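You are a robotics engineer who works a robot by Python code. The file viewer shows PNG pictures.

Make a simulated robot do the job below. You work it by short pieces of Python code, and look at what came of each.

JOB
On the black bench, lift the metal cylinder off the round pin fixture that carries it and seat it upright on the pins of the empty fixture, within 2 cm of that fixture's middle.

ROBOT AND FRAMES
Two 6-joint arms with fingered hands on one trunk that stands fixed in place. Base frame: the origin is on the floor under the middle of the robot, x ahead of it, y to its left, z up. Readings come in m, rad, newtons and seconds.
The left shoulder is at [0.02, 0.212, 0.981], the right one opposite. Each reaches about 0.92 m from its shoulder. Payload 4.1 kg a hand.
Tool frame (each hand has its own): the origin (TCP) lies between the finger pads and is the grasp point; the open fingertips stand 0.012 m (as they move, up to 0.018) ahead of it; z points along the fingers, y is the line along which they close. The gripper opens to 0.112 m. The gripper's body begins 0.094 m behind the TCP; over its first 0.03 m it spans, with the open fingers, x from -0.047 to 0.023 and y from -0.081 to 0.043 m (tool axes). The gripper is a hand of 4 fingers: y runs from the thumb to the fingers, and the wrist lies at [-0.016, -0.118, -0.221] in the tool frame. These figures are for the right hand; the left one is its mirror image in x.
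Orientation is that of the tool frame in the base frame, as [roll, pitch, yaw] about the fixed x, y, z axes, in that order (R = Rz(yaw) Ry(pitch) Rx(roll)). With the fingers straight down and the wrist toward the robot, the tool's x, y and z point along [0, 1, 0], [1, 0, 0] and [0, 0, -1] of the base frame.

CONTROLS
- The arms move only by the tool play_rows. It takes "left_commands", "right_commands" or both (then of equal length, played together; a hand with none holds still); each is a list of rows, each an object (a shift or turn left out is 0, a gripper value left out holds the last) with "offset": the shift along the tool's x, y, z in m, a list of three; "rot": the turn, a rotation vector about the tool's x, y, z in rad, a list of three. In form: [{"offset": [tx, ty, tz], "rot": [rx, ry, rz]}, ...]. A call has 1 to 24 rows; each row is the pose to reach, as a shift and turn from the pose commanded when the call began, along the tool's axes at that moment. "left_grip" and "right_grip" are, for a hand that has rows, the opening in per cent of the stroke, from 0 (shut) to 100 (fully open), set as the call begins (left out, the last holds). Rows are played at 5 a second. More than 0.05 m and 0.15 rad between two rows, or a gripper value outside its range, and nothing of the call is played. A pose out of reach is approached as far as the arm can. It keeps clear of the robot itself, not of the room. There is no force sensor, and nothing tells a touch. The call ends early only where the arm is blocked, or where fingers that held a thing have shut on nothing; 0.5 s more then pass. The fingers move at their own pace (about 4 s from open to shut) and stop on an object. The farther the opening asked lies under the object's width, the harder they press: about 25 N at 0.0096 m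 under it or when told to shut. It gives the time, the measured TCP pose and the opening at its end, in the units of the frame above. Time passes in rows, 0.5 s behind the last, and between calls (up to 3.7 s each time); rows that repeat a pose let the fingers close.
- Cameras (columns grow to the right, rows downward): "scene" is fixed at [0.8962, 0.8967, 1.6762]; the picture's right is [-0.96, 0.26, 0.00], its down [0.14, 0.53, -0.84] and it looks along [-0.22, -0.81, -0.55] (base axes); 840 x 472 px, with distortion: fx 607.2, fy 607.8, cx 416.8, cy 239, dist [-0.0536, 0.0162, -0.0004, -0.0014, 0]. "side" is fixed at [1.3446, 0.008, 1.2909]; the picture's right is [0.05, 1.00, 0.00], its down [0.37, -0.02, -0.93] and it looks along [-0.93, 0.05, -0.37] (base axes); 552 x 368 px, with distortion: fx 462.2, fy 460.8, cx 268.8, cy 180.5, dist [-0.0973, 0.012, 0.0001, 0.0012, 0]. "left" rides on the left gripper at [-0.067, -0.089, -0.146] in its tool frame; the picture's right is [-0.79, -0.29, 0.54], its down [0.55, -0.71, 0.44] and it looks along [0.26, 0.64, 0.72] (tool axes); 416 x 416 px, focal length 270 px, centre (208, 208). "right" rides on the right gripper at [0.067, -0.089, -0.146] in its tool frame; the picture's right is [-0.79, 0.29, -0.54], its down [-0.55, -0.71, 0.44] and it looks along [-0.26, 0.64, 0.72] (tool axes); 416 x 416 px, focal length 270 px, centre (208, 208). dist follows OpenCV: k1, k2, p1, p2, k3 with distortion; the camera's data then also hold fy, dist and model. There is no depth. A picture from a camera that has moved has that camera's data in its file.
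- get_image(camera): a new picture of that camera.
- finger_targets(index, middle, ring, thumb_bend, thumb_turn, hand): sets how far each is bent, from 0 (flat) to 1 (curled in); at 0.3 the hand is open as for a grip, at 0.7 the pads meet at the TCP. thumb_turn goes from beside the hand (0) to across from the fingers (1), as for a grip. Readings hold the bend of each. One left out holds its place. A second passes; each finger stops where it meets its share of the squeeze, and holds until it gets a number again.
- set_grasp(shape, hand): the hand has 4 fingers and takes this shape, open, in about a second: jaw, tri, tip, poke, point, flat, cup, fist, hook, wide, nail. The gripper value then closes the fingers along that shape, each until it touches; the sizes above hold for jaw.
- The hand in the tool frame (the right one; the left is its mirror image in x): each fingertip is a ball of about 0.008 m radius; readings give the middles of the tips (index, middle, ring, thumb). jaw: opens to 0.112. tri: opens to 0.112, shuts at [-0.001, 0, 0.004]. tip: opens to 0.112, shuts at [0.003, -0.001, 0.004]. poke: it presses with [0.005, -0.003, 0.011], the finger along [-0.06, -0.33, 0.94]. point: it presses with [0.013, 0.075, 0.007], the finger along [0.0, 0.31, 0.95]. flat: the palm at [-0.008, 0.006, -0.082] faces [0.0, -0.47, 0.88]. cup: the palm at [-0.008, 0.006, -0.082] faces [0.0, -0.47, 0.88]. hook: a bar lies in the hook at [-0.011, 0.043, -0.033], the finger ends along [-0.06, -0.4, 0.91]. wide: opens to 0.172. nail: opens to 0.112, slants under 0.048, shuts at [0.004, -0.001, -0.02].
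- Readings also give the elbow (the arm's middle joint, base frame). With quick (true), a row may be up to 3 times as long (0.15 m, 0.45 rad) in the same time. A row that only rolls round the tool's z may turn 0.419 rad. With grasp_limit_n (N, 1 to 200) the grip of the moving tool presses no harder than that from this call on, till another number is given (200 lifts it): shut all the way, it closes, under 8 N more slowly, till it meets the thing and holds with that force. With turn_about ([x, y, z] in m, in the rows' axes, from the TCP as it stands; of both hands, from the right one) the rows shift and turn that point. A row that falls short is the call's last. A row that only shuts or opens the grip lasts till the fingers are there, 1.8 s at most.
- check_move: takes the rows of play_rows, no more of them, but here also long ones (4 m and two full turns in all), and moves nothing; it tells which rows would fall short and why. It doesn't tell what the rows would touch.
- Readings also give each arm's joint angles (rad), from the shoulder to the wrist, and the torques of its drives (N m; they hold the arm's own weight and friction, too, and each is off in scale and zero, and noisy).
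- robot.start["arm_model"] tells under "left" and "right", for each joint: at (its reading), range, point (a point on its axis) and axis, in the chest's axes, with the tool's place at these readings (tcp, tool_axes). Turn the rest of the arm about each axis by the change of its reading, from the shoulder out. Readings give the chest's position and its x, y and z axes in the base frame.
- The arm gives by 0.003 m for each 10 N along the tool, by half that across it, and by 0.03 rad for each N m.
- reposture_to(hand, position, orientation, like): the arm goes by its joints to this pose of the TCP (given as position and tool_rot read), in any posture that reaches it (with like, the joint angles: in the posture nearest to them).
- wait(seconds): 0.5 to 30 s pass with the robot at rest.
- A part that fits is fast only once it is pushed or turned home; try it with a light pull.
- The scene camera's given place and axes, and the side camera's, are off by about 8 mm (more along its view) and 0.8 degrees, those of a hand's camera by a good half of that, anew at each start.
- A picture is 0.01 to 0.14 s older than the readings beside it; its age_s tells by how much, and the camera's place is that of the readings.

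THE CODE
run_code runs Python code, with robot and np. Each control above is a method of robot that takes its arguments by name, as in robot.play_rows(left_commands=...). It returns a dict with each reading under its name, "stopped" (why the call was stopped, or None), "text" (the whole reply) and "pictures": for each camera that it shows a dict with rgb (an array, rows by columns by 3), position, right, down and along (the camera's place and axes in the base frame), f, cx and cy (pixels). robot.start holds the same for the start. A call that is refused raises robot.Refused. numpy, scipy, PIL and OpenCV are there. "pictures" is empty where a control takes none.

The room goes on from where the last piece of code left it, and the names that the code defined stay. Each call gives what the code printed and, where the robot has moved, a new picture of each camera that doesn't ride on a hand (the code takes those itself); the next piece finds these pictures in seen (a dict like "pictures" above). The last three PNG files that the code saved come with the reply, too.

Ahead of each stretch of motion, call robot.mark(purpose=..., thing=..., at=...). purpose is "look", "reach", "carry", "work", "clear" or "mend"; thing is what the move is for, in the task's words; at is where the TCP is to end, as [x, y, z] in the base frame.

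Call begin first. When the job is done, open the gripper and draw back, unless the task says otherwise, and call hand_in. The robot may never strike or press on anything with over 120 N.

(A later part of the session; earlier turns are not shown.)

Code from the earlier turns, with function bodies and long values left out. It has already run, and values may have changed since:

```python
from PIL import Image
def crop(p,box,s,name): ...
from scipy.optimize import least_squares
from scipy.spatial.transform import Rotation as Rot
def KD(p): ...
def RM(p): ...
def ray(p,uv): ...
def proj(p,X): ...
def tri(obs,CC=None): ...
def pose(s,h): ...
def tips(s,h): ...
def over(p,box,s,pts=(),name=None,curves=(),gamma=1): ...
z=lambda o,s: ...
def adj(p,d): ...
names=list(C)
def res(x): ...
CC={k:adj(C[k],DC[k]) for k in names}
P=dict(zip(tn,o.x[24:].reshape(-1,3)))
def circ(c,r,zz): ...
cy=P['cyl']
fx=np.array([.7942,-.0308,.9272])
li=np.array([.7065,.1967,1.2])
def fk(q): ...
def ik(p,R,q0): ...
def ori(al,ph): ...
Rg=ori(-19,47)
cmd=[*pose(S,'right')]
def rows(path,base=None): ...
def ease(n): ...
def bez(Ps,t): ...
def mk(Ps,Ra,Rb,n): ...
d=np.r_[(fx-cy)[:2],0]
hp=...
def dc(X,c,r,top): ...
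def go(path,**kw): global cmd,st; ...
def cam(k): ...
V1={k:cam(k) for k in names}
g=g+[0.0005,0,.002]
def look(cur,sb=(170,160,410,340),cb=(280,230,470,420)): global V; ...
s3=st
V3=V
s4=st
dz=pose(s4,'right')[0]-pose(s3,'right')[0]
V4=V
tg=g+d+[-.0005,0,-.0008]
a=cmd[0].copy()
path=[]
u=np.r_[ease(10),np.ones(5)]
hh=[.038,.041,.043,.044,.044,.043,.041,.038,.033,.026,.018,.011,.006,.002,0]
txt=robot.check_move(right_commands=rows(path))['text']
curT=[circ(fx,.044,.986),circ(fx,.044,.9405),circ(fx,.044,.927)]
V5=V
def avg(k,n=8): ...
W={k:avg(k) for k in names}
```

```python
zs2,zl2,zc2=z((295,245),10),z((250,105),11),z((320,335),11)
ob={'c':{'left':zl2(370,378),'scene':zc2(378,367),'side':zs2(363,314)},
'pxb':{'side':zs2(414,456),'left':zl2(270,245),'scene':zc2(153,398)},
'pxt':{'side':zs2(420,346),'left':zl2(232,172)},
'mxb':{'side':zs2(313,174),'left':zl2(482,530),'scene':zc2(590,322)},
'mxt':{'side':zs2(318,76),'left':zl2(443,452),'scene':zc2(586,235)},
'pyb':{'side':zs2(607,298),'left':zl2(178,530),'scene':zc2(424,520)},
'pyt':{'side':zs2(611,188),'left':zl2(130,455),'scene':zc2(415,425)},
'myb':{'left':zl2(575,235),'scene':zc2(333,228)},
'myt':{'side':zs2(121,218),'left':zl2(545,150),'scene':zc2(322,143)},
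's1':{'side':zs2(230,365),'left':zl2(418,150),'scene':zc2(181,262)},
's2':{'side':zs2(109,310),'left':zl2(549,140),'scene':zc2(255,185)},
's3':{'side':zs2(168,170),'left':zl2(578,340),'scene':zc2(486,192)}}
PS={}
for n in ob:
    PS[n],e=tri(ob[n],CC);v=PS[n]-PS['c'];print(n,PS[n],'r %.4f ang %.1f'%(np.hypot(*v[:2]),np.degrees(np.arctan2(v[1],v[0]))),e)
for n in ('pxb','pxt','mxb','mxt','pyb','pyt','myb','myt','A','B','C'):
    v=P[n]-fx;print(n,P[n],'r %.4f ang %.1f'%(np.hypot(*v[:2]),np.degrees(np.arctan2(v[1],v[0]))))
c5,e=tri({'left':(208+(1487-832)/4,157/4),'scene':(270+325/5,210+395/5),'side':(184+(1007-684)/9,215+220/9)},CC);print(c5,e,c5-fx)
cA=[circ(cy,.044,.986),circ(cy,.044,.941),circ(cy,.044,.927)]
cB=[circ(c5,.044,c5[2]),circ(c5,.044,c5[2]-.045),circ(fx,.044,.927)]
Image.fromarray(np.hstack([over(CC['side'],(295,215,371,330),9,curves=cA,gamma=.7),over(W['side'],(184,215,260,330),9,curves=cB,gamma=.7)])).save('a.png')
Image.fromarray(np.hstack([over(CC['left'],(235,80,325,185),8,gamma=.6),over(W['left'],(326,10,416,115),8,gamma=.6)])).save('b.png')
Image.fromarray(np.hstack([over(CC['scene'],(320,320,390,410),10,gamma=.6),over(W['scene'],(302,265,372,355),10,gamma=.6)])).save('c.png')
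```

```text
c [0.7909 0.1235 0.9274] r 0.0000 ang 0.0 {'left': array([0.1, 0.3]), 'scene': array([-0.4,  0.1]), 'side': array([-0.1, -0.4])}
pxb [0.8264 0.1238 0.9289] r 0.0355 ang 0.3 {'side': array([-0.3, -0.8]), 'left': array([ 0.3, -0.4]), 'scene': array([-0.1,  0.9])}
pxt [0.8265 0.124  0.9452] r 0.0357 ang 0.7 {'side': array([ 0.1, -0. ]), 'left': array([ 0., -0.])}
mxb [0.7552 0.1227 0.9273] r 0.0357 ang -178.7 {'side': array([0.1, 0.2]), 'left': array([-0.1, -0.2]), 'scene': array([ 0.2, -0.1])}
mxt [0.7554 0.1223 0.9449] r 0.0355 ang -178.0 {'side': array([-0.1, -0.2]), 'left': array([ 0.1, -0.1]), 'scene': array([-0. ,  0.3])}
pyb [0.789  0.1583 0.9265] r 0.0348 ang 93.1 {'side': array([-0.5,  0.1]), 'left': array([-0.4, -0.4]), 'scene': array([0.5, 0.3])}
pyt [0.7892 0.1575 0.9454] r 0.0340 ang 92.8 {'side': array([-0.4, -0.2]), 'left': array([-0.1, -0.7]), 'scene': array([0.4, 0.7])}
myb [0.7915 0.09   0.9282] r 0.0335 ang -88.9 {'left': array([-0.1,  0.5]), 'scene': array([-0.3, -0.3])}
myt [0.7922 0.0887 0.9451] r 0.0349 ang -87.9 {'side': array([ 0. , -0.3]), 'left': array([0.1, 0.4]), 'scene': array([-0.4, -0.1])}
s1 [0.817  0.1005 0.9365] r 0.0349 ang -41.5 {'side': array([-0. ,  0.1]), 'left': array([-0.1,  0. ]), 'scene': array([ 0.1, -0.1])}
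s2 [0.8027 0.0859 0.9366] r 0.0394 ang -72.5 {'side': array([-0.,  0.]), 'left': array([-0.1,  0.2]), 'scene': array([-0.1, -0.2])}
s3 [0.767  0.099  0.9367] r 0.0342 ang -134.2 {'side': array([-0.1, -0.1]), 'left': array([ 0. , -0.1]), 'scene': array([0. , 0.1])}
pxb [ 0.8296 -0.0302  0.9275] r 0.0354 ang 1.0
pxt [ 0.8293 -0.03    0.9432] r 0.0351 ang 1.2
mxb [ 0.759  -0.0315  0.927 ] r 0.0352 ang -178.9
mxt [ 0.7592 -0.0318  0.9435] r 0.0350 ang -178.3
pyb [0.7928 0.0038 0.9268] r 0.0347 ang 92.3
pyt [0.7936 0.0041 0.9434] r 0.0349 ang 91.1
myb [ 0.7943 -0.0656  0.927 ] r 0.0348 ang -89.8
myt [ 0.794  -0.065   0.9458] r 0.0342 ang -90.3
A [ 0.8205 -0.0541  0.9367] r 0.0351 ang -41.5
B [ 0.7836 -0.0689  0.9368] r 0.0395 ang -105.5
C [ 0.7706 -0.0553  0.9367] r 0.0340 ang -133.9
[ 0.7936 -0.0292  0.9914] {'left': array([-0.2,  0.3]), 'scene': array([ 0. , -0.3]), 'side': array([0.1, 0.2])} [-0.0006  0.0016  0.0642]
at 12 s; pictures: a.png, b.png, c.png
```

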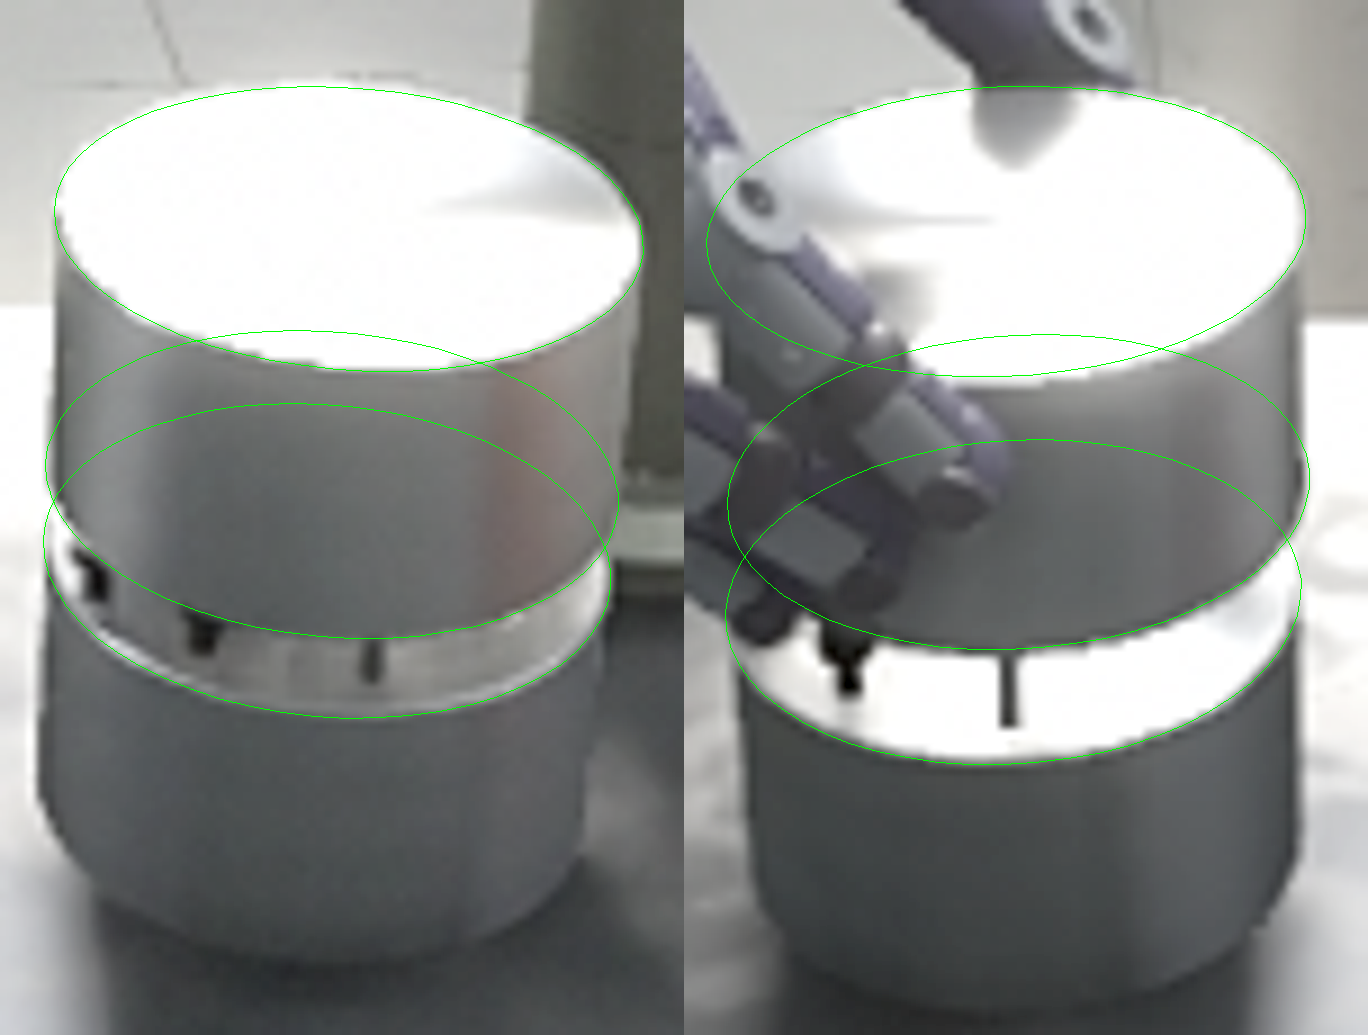

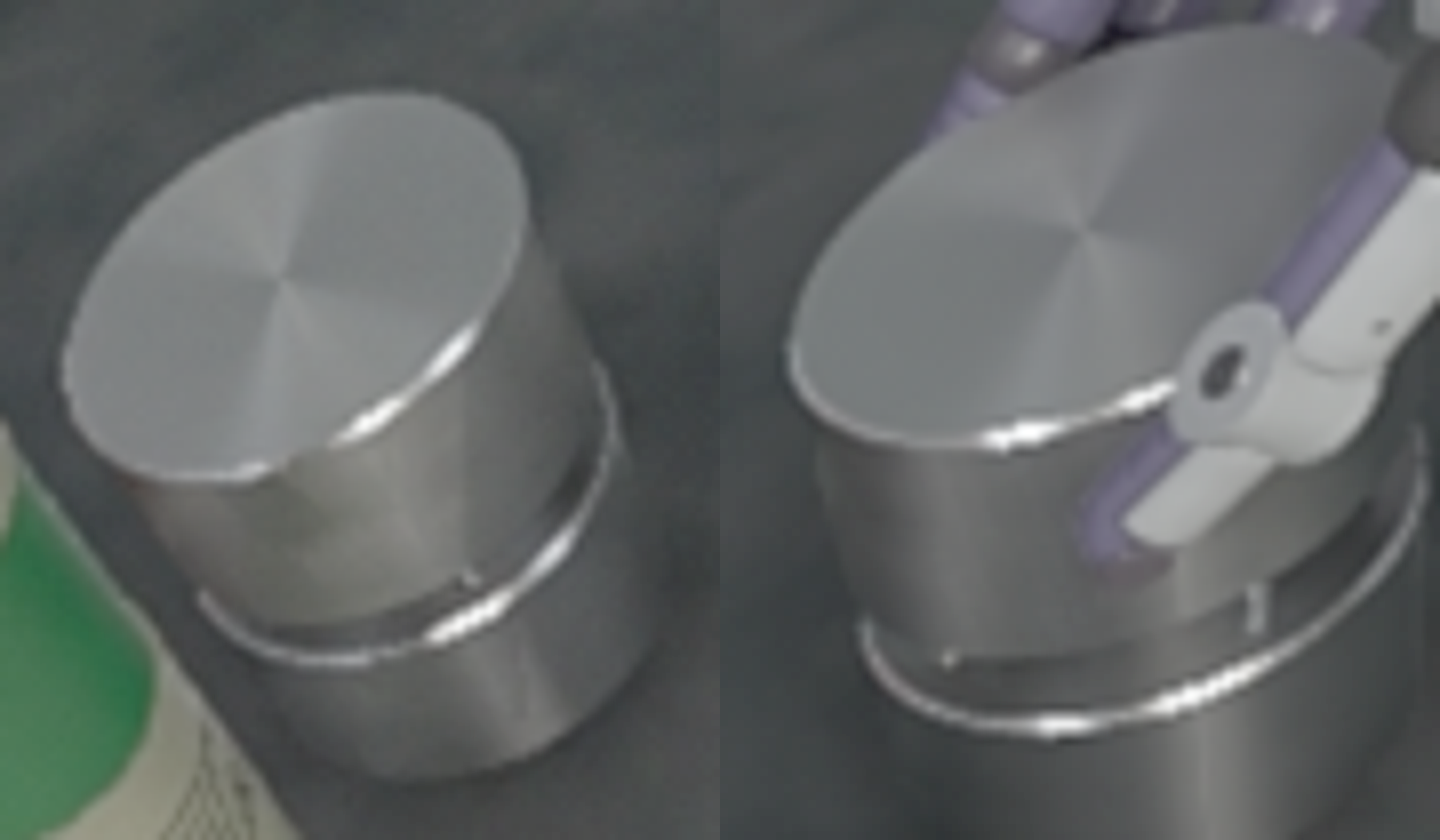

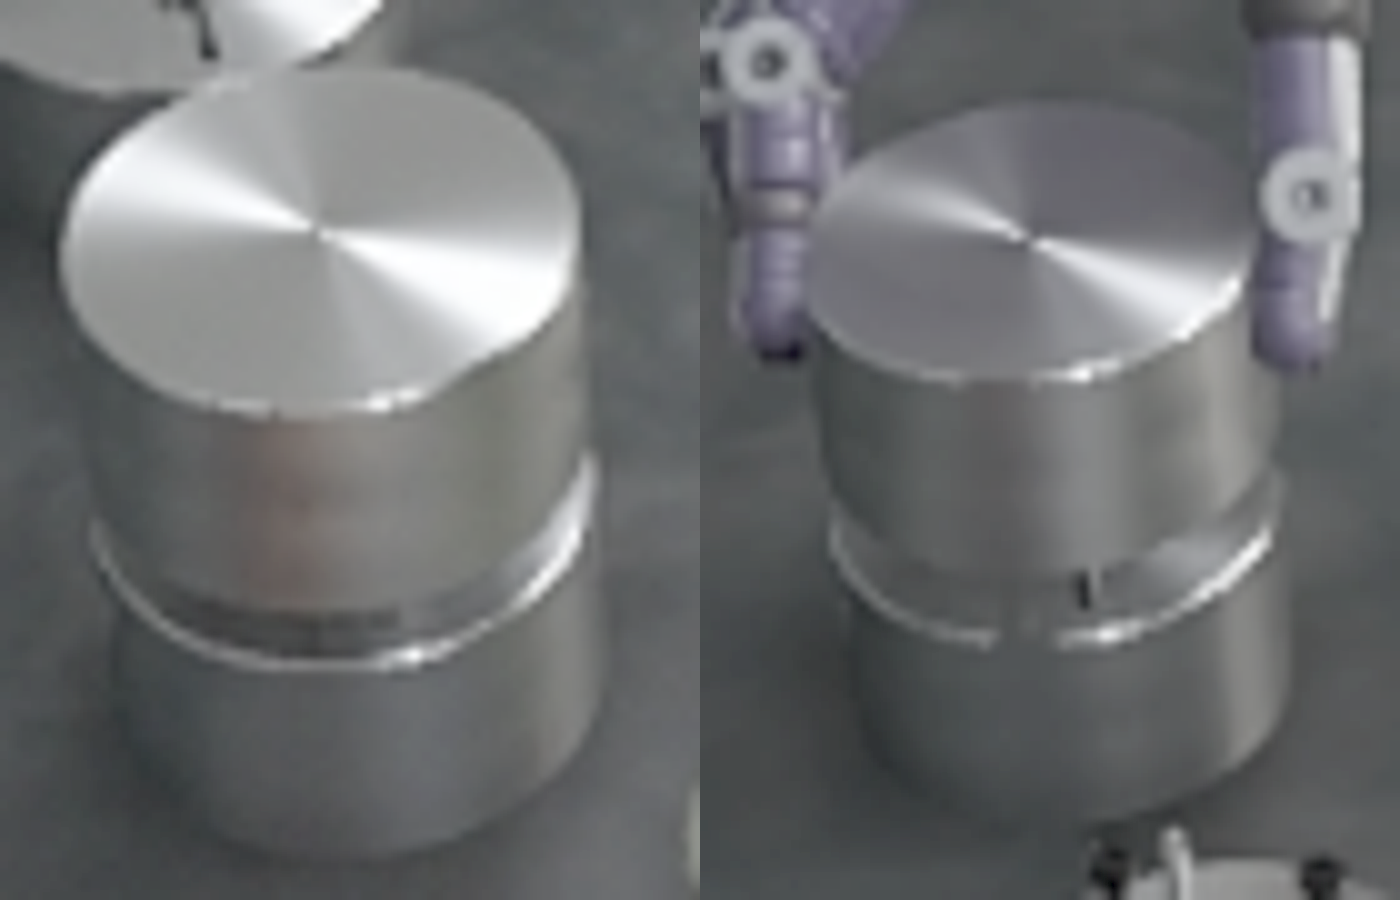

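```python
from scipy.ndimage import map_coordinates, gaussian_filter
def ring(x,r,dz,a):
    R=Rot.from_rotvec([x[3],x[4],0]).as_matrix()
    return x[:3]+np.c_[r*np.cos(a),r*np.sin(a),np.full(len(a),dz)]@R.T
def edges(p,x,r,dz,a,w=1.6,thr=5):
    gI=gaussian_filter(p['rgb'].astype(float).mean(2),.4)
    u=proj(p,ring(x,r,dz,a));t=proj(p,ring(x,r,dz,a+.01))-u;t/=np.linalg.norm(t,axis=1)[:,None];n=np.c_[t[:,1],-t[:,0]]
    c=proj(p,x[:3]+[0,0,dz])[0];n*=np.sign(((u-c)*n).sum(1))[:,None]
    s=np.linspace(-w,w,33);out=[]
    for i in range(len(a)):
        pr=lambda s:np.mean([map_coordinates(gI,(u[i]+k*t[i]+s[:,None]*n[i]-.5)[:,::-1].T,order=1,mode='nearest') for k in(-1,0,1)],0)
        gr=pr(s-.5)-pr(s+.5);j=gr.argmax()
        if 2<j<30 and gr[j]>thr:
            ww=np.maximum(gr-.6*gr[j],0);out.append((a[i],u[i]+(ww@s/ww.sum())*n[i],n[i]))
    return out
def fitrim(Vs,c0,ks=('side','scene','left'),tilt=True,show=None):
    x=np.r_[c0,0,0];a=np.linspace(0,2*np.pi,90,endpoint=False);rr=np.full(len(ks),.044)
    for it in range(2):
        E={k:edges(Vs[k],x,rr[i],0,a) for i,k in enumerate(ks)}
        def f(y):
            r=[]
            for i,k in enumerate(ks):
                aa,uu,nn=map(np.array,zip(*E[k]));r+=list(((proj(Vs[k],ring(y,y[5+i],0,aa))-uu)*nn).sum(1))
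            return np.r_[r,y[3:5]*(0 if tilt else 1e4)]
        o=least_squares(f,np.r_[x,rr],loss='cauchy',f_scale=.25,x_scale=.001);x=o.x[:5];rr=o.x[5:]
    print(x[:3],'tilt deg',np.degrees(x[3:5]).round(2),'r',rr,[len(E[k]) for k in ks],'res',np.median(abs(o.fun)).round(2));return x
print('cyl start');xa=fitrim(CC,cy);fitrim(V1,cy)
print('cyl gripped');fitrim(V3,cy)
print('cyl lifted');fitrim(V4,cy+[.001,0,.035])
print('src fixture');xs=fitrim(W,PS['c'])
print('tgt fixture');xt=fitrim(CC,fx);fitrim(V1,fx)
print('cyl now');xn=fitrim(W,c5);fitrim(V5,c5)
```

```text
cyl start
[0.7905 0.1239 0.9861] tilt deg [-0.01  0.28] r [0.0437 0.0437 0.0443] [90, 88, 90] res 0.17
[0.7905 0.124  0.9861] tilt deg [-0.15  0.35] r [0.0438 0.0437 0.0442] [90, 84, 90] res 0.19
cyl gripped
[0.7907 0.1239 0.9861] tilt deg [-0.16  0.56] r [0.0433 0.0437 0.0444] [61, 60, 60] res 0.17
cyl lifted
[0.7914 0.1237 1.0211] tilt deg [ 0.87 -0.34] r [0.0435 0.0441 0.0446] [73, 53, 58] res 0.12
src fixture
[0.7904 0.1239 0.9272] tilt deg [0.08 0.46] r [0.0434 0.0437 0.0444] [75, 82, 89] res 0.14
tgt fixture
[ 0.7938 -0.0306  0.9271] tilt deg [-0.07  0.16] r [0.0435 0.0438 0.0444] [67, 83, 84] res 0.14
[ 0.7938 -0.0306  0.927 ] tilt deg [-0.02  0.02] r [0.0436 0.0439 0.0443] [61, 85, 83] res 0.12
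cyl now
[ 0.7941 -0.0292  0.991 ] tilt deg [-0.11  0.75] r [0.0437 0.0439 0.044 ] [65, 71, 64] res 0.19
[ 0.7941 -0.0292  0.991 ] tilt deg [-0.1   0.75] r [0.0438 0.0439 0.0441] [66, 71, 64] res 0.19
at 12 s; pictures: none, as the robot has not moved
```

```python
def Rz(deg): return Rot.from_euler('z',deg,degrees=True).as_matrix()
t2=tg+[-.0004,-.0018,0]
robot.mark(purpose='work',thing='metal cylinder',at=[float(a) for a in t2])
go(mk([cmd[0],t2],cmd[1],Rz(1.0)@Rg,4));s6=st
W6={k:avg(k,3) for k in names}
for z0 in (.991,.9885,.986): x6=fitrim(W6,np.r_[xt[:2],z0])
look(curT,sb=(130,160,370,340),cb=(270,210,460,400))
```

```text
stopped None t 13.8 pos [ 0.7956 -0.0323  0.9727] err [ 0.0011 -0.0016  0.    ] [-0.0036  0.0059 -0.0068]
gap 0.0832 [0.4, 0.4, 0.44, 0.42, 0.99] q [-0.257, 1.016, 0.0, 0.927, -0.14, 0.328, 0.813] tau [-8.18, -25.17, -1.56, -9.66, -1.19, -1.76, 0.02]
[[ 0.8441 -0.038   0.9765]
 [ 0.8401 -0.052   0.9616]
 [ 0.8318 -0.0675  0.9491]
 [ 0.7495 -0.0142  0.9705]]
[ 0.7947 -0.0325  0.9882] tilt deg [-2.23 -2.43] r [0.0442 0.0456 0.0447] [42, 53, 44] res 0.28
[ 0.7934 -0.0307  0.9866] tilt deg [-0.44  0.87] r [0.0428 0.0435 0.044 ] [73, 72, 67] res 0.2
[ 0.7932 -0.0314  0.9863] tilt deg [0.16 0.48] r [0.0434 0.044  0.0439] [70, 72, 65] res 0.22
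at 14 s; pictures: scene, side, a.png, b.png, c.png
```

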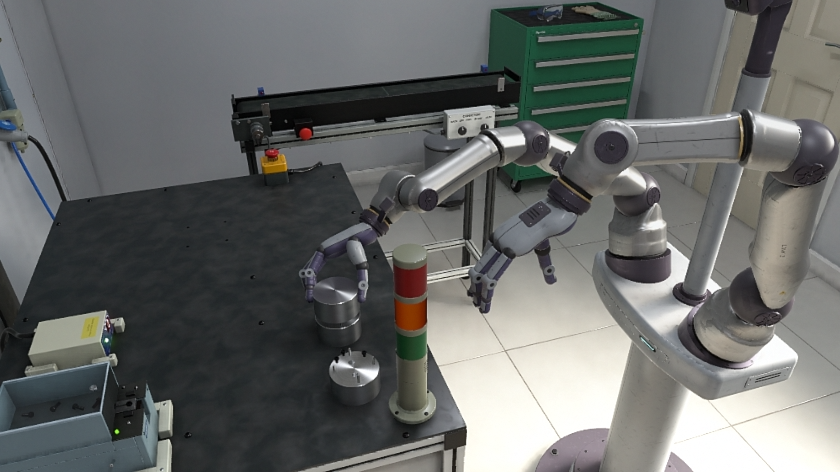

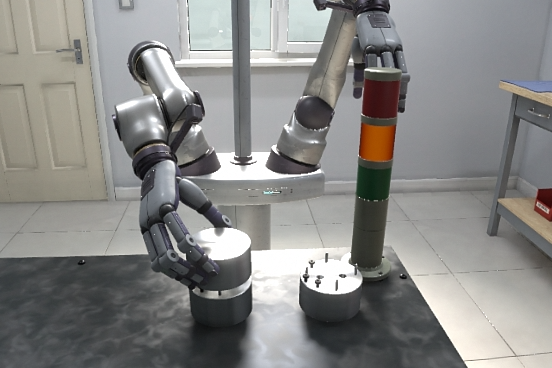

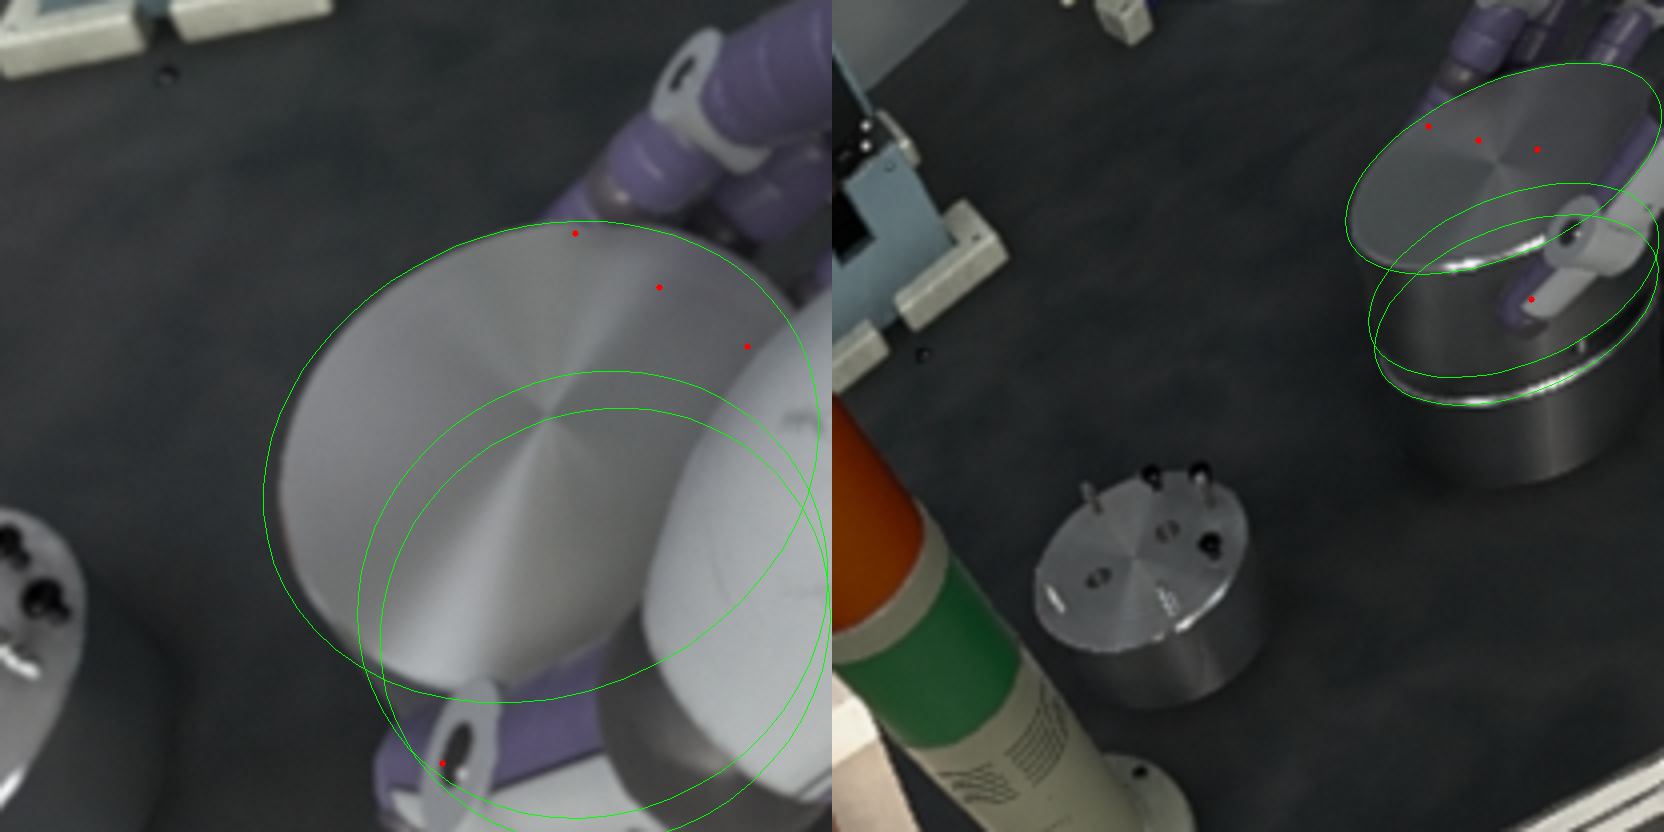

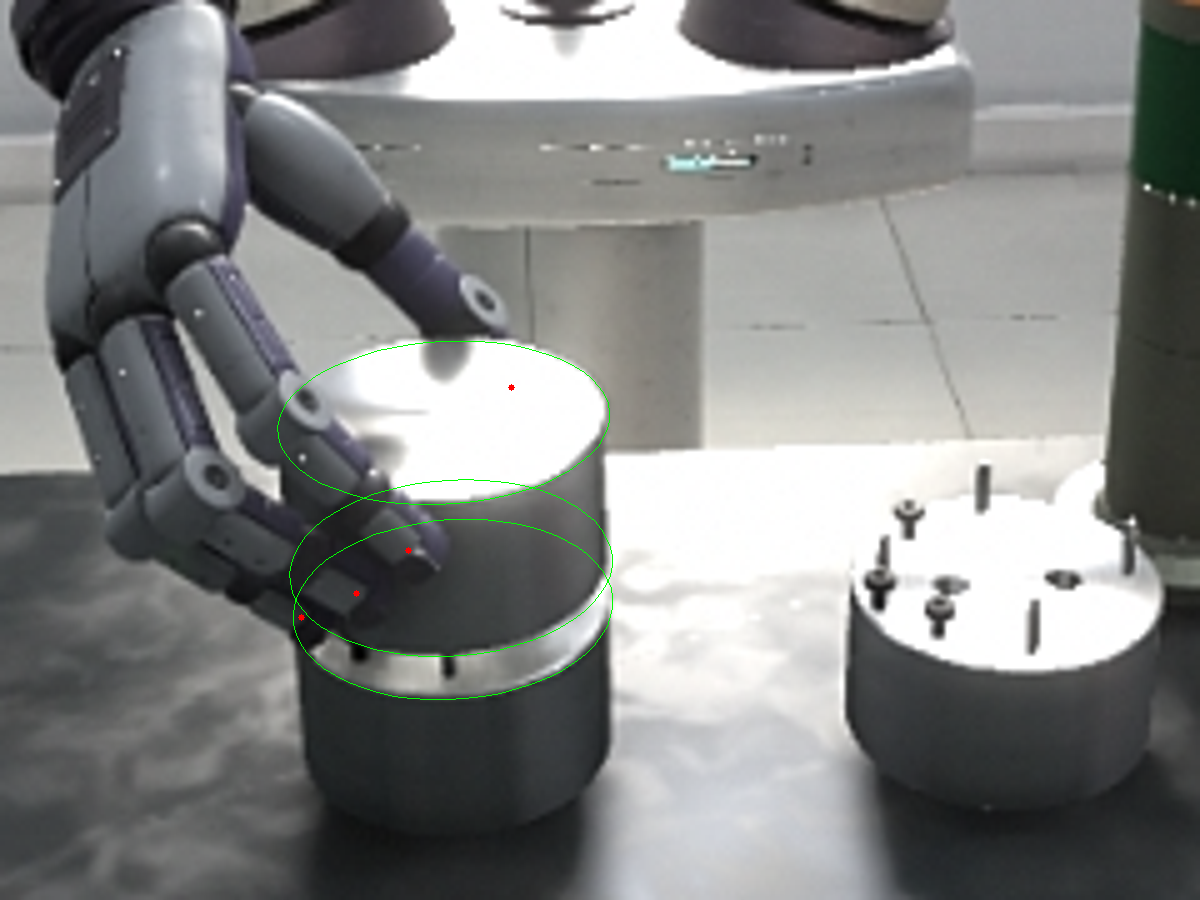

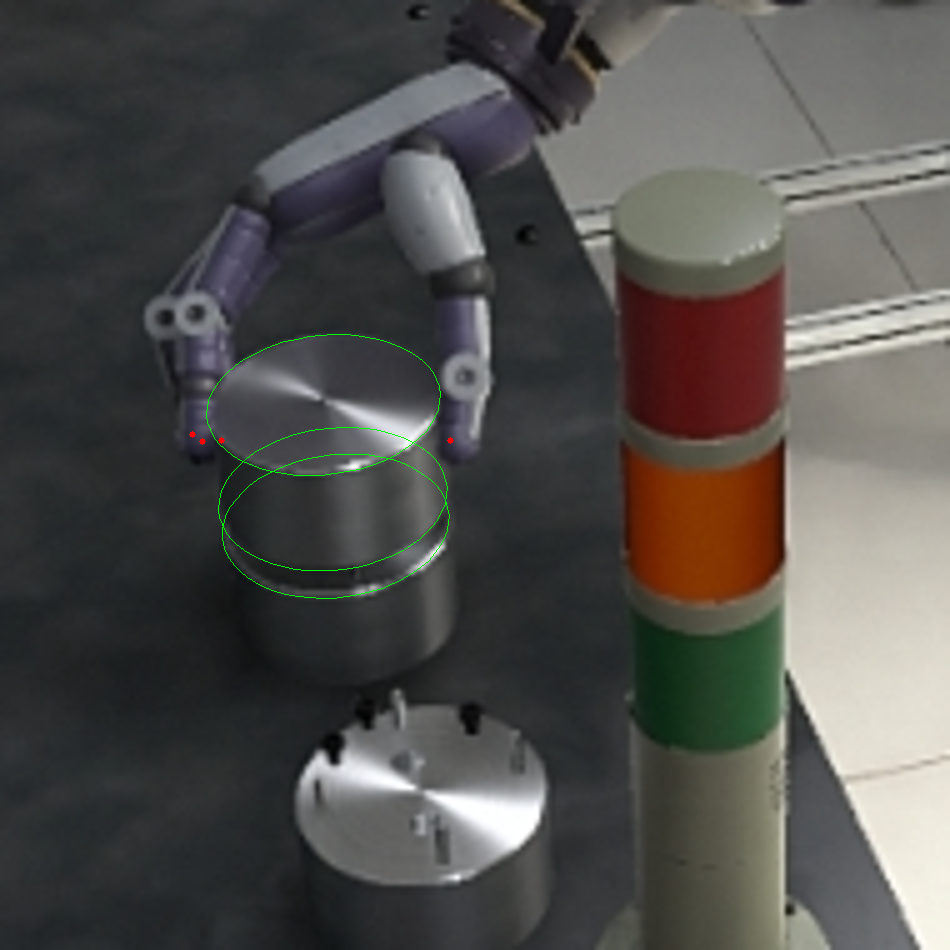

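```python
end=cmd[0]+np.array([-.10,-.085,.135])
robot.mark(purpose='clear',thing='metal cylinder',at=[float(a) for a in end])
path=mk([cmd[0],cmd[0]-.06*cmd[1][:,2]+[0,0,.075],end],cmd[1],ori(-12,35),11)
txt=robot.check_move(right_commands=rows(path))['text'];print(txt)
cl=[dc(p+hp@R.T,xt,.044,.986) for p,R in path];print(np.round(cl,3))
assert 'every row is in reach' in txt and min(cl)>.006
go([tuple(cmd)],right_grip=100)
assert st['right_finger_gap']>.105
go(path)
W7={k:avg(k,4) for k in names}
x7=fitrim(W7,np.r_[x6[:2],.986]);print('from fixture middle',x7[:3]-xt[:3])
print('first fixture');fitrim(W7,PS['c'])
look(curT+[circ(li,.026,1.198),circ(cy,.044,.927)],sb=(150,160,410,340),cb=(280,230,470,440))
```

```text
every row is in reach
right fingertips at the last pose, as now bent (base frame): [[0.744, -0.116, 1.108], [0.742, -0.134, 1.097], [0.734, -0.152, 1.088], [0.648, -0.104, 1.104]]
[0.011 0.013 0.021 0.036 0.054 0.072 0.088 0.101 0.112 0.119 0.123]
stopped None t 15.2 pos [ 0.7948 -0.0332  0.9719] err [ 0.0003 -0.0025 -0.0008] [-0.0043  0.004  -0.    ]
gap 0.1067 [0.3, 0.3, 0.3, 0.33, 0.99] q [-0.253, 1.018, 0.0, 0.915, -0.106, 0.339, 0.775] tau [-9.53, -22.35, -1.55, -7.5, -0.99, -1.17, -0.08]
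[[ 0.858  -0.0417  0.9784]
 [ 0.8532 -0.0567  0.9604]
 [ 0.8484 -0.0751  0.9476]
 [ 0.7346 -0.0125  0.971 ]]
stopped None t 17.8 pos [ 0.6949 -0.117   1.1082] err [ 0.0004 -0.0013  0.0005] [-0.0055 -0.0027 -0.002 ]
gap 0.1075 [0.3, 0.3, 0.3, 0.33, 0.98] q [-0.278, 0.625, 0.0, 1.096, -0.183, 0.675, 0.649] tau [-7.99, -16.91, -1.49, -7.7, -0.9, -1.01, -0.11]
[[ 0.7588 -0.1179  1.1126]
 [ 0.756  -0.1361  1.0986]
 [ 0.7517 -0.1576  1.0897]
 [ 0.6328 -0.1028  1.1067]]
[ 0.793  -0.0313  0.9861] tilt deg [-0.13  0.02] r [0.044  0.0438 0.0441] [90, 90, 88] res 0.16
from fixture middle [-0.0008 -0.0007  0.059 ]
first fixture
[0.7903 0.1239 0.9271] tilt deg [0.06 0.29] r [0.0435 0.0437 0.0443] [75, 83, 89] res 0.14
at 18 s; pictures: scene, side, a.png, b.png, c.png
```

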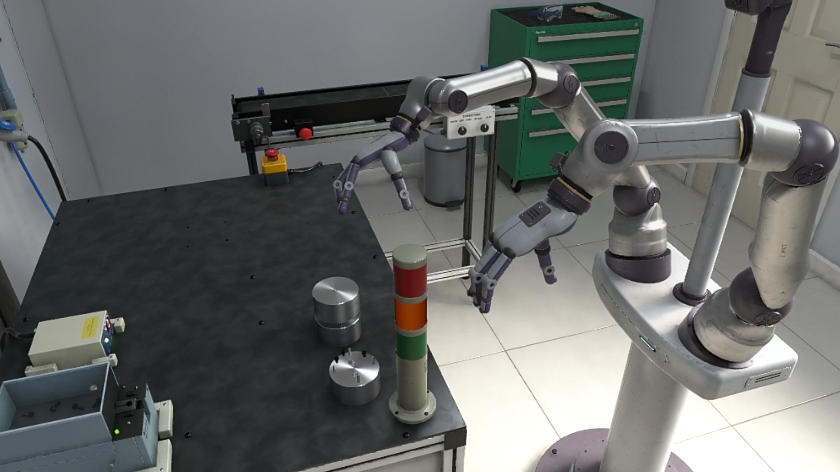

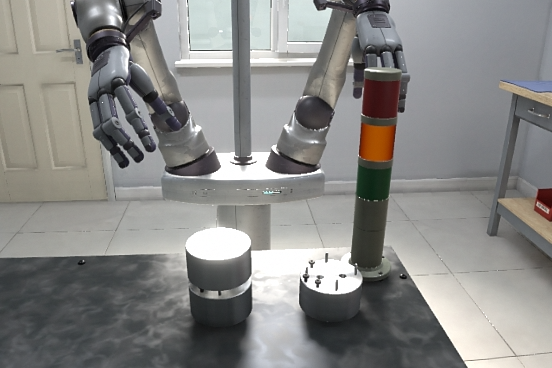

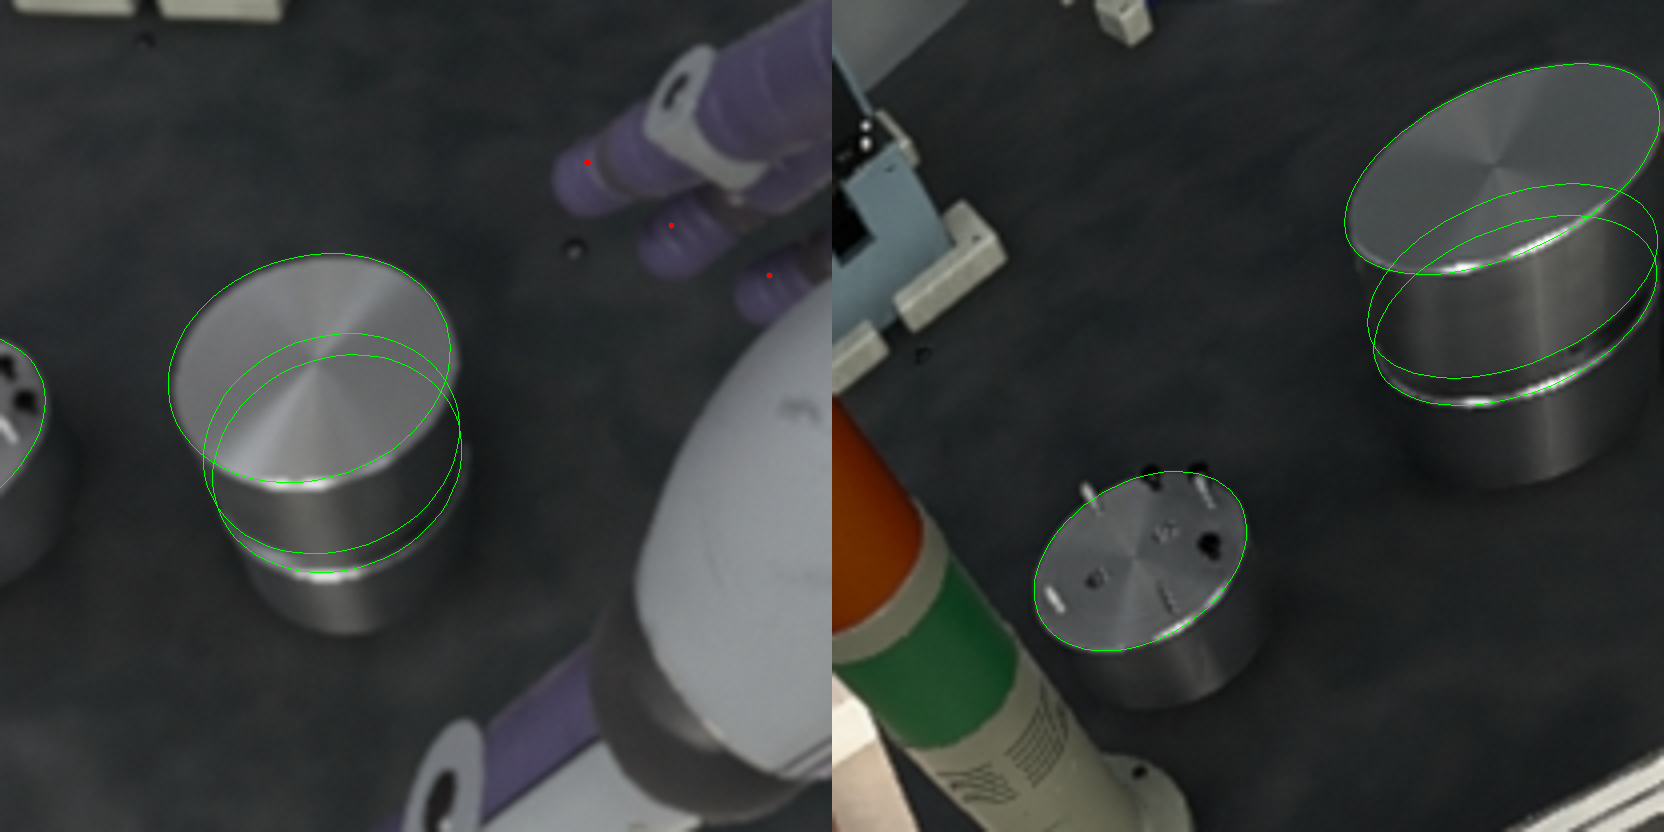

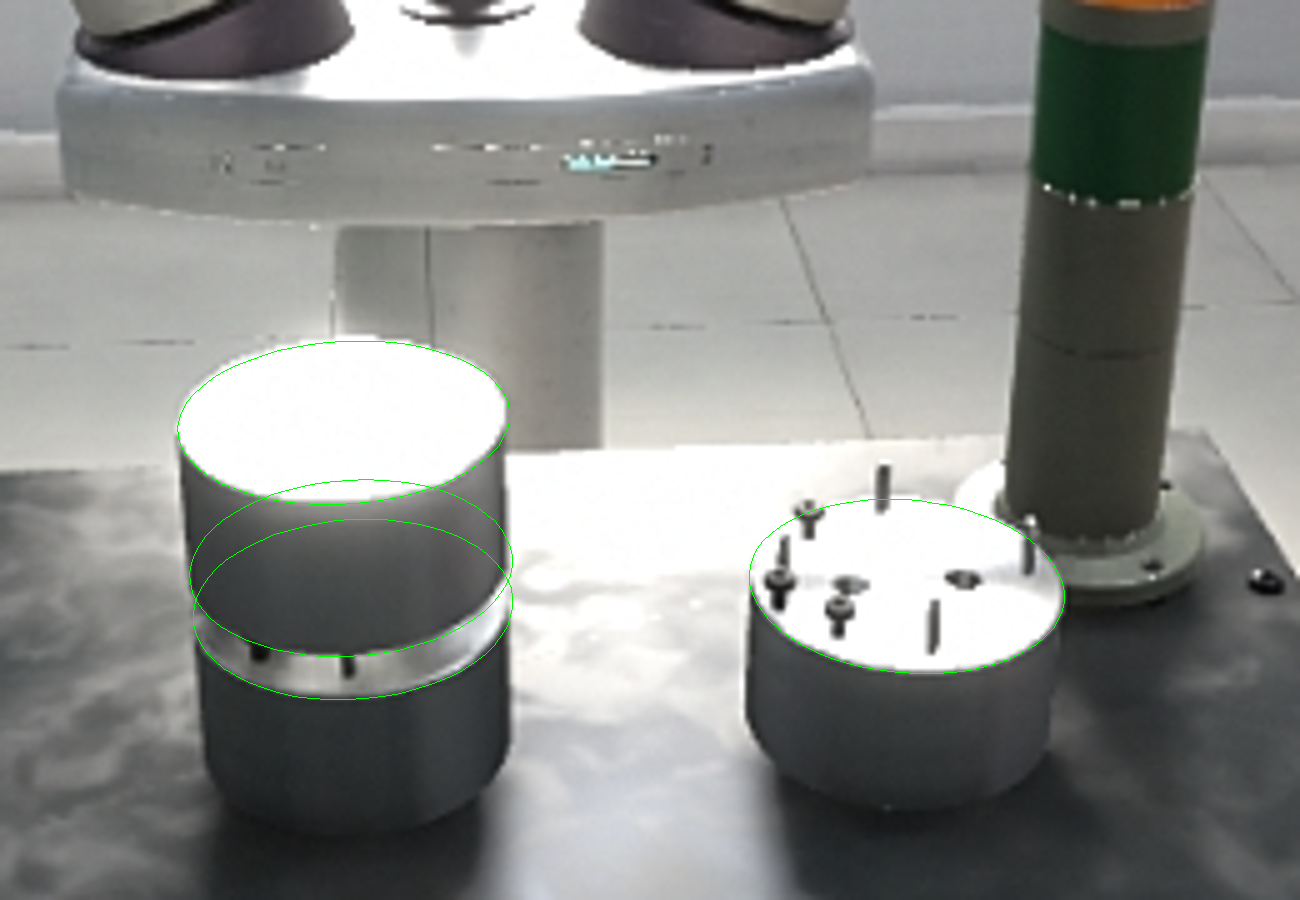

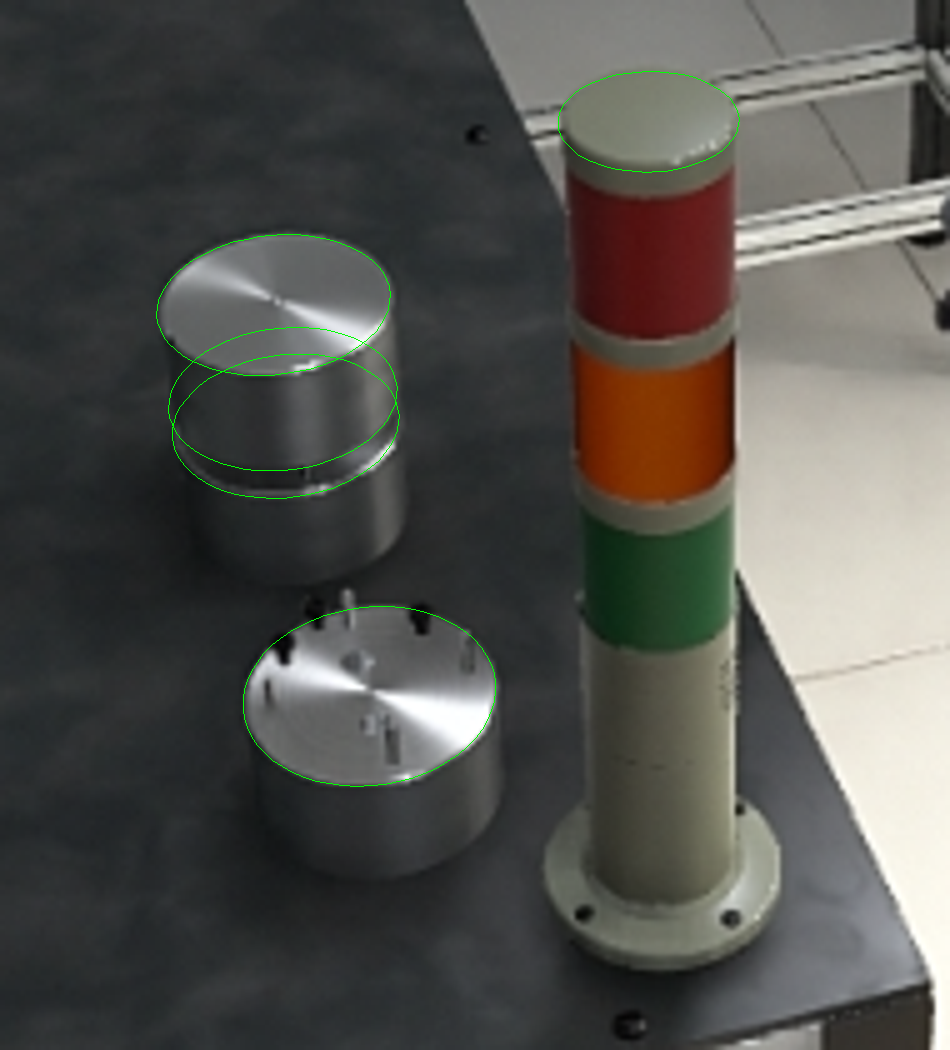

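Request:
hand_in()

```text
Handed in.
```

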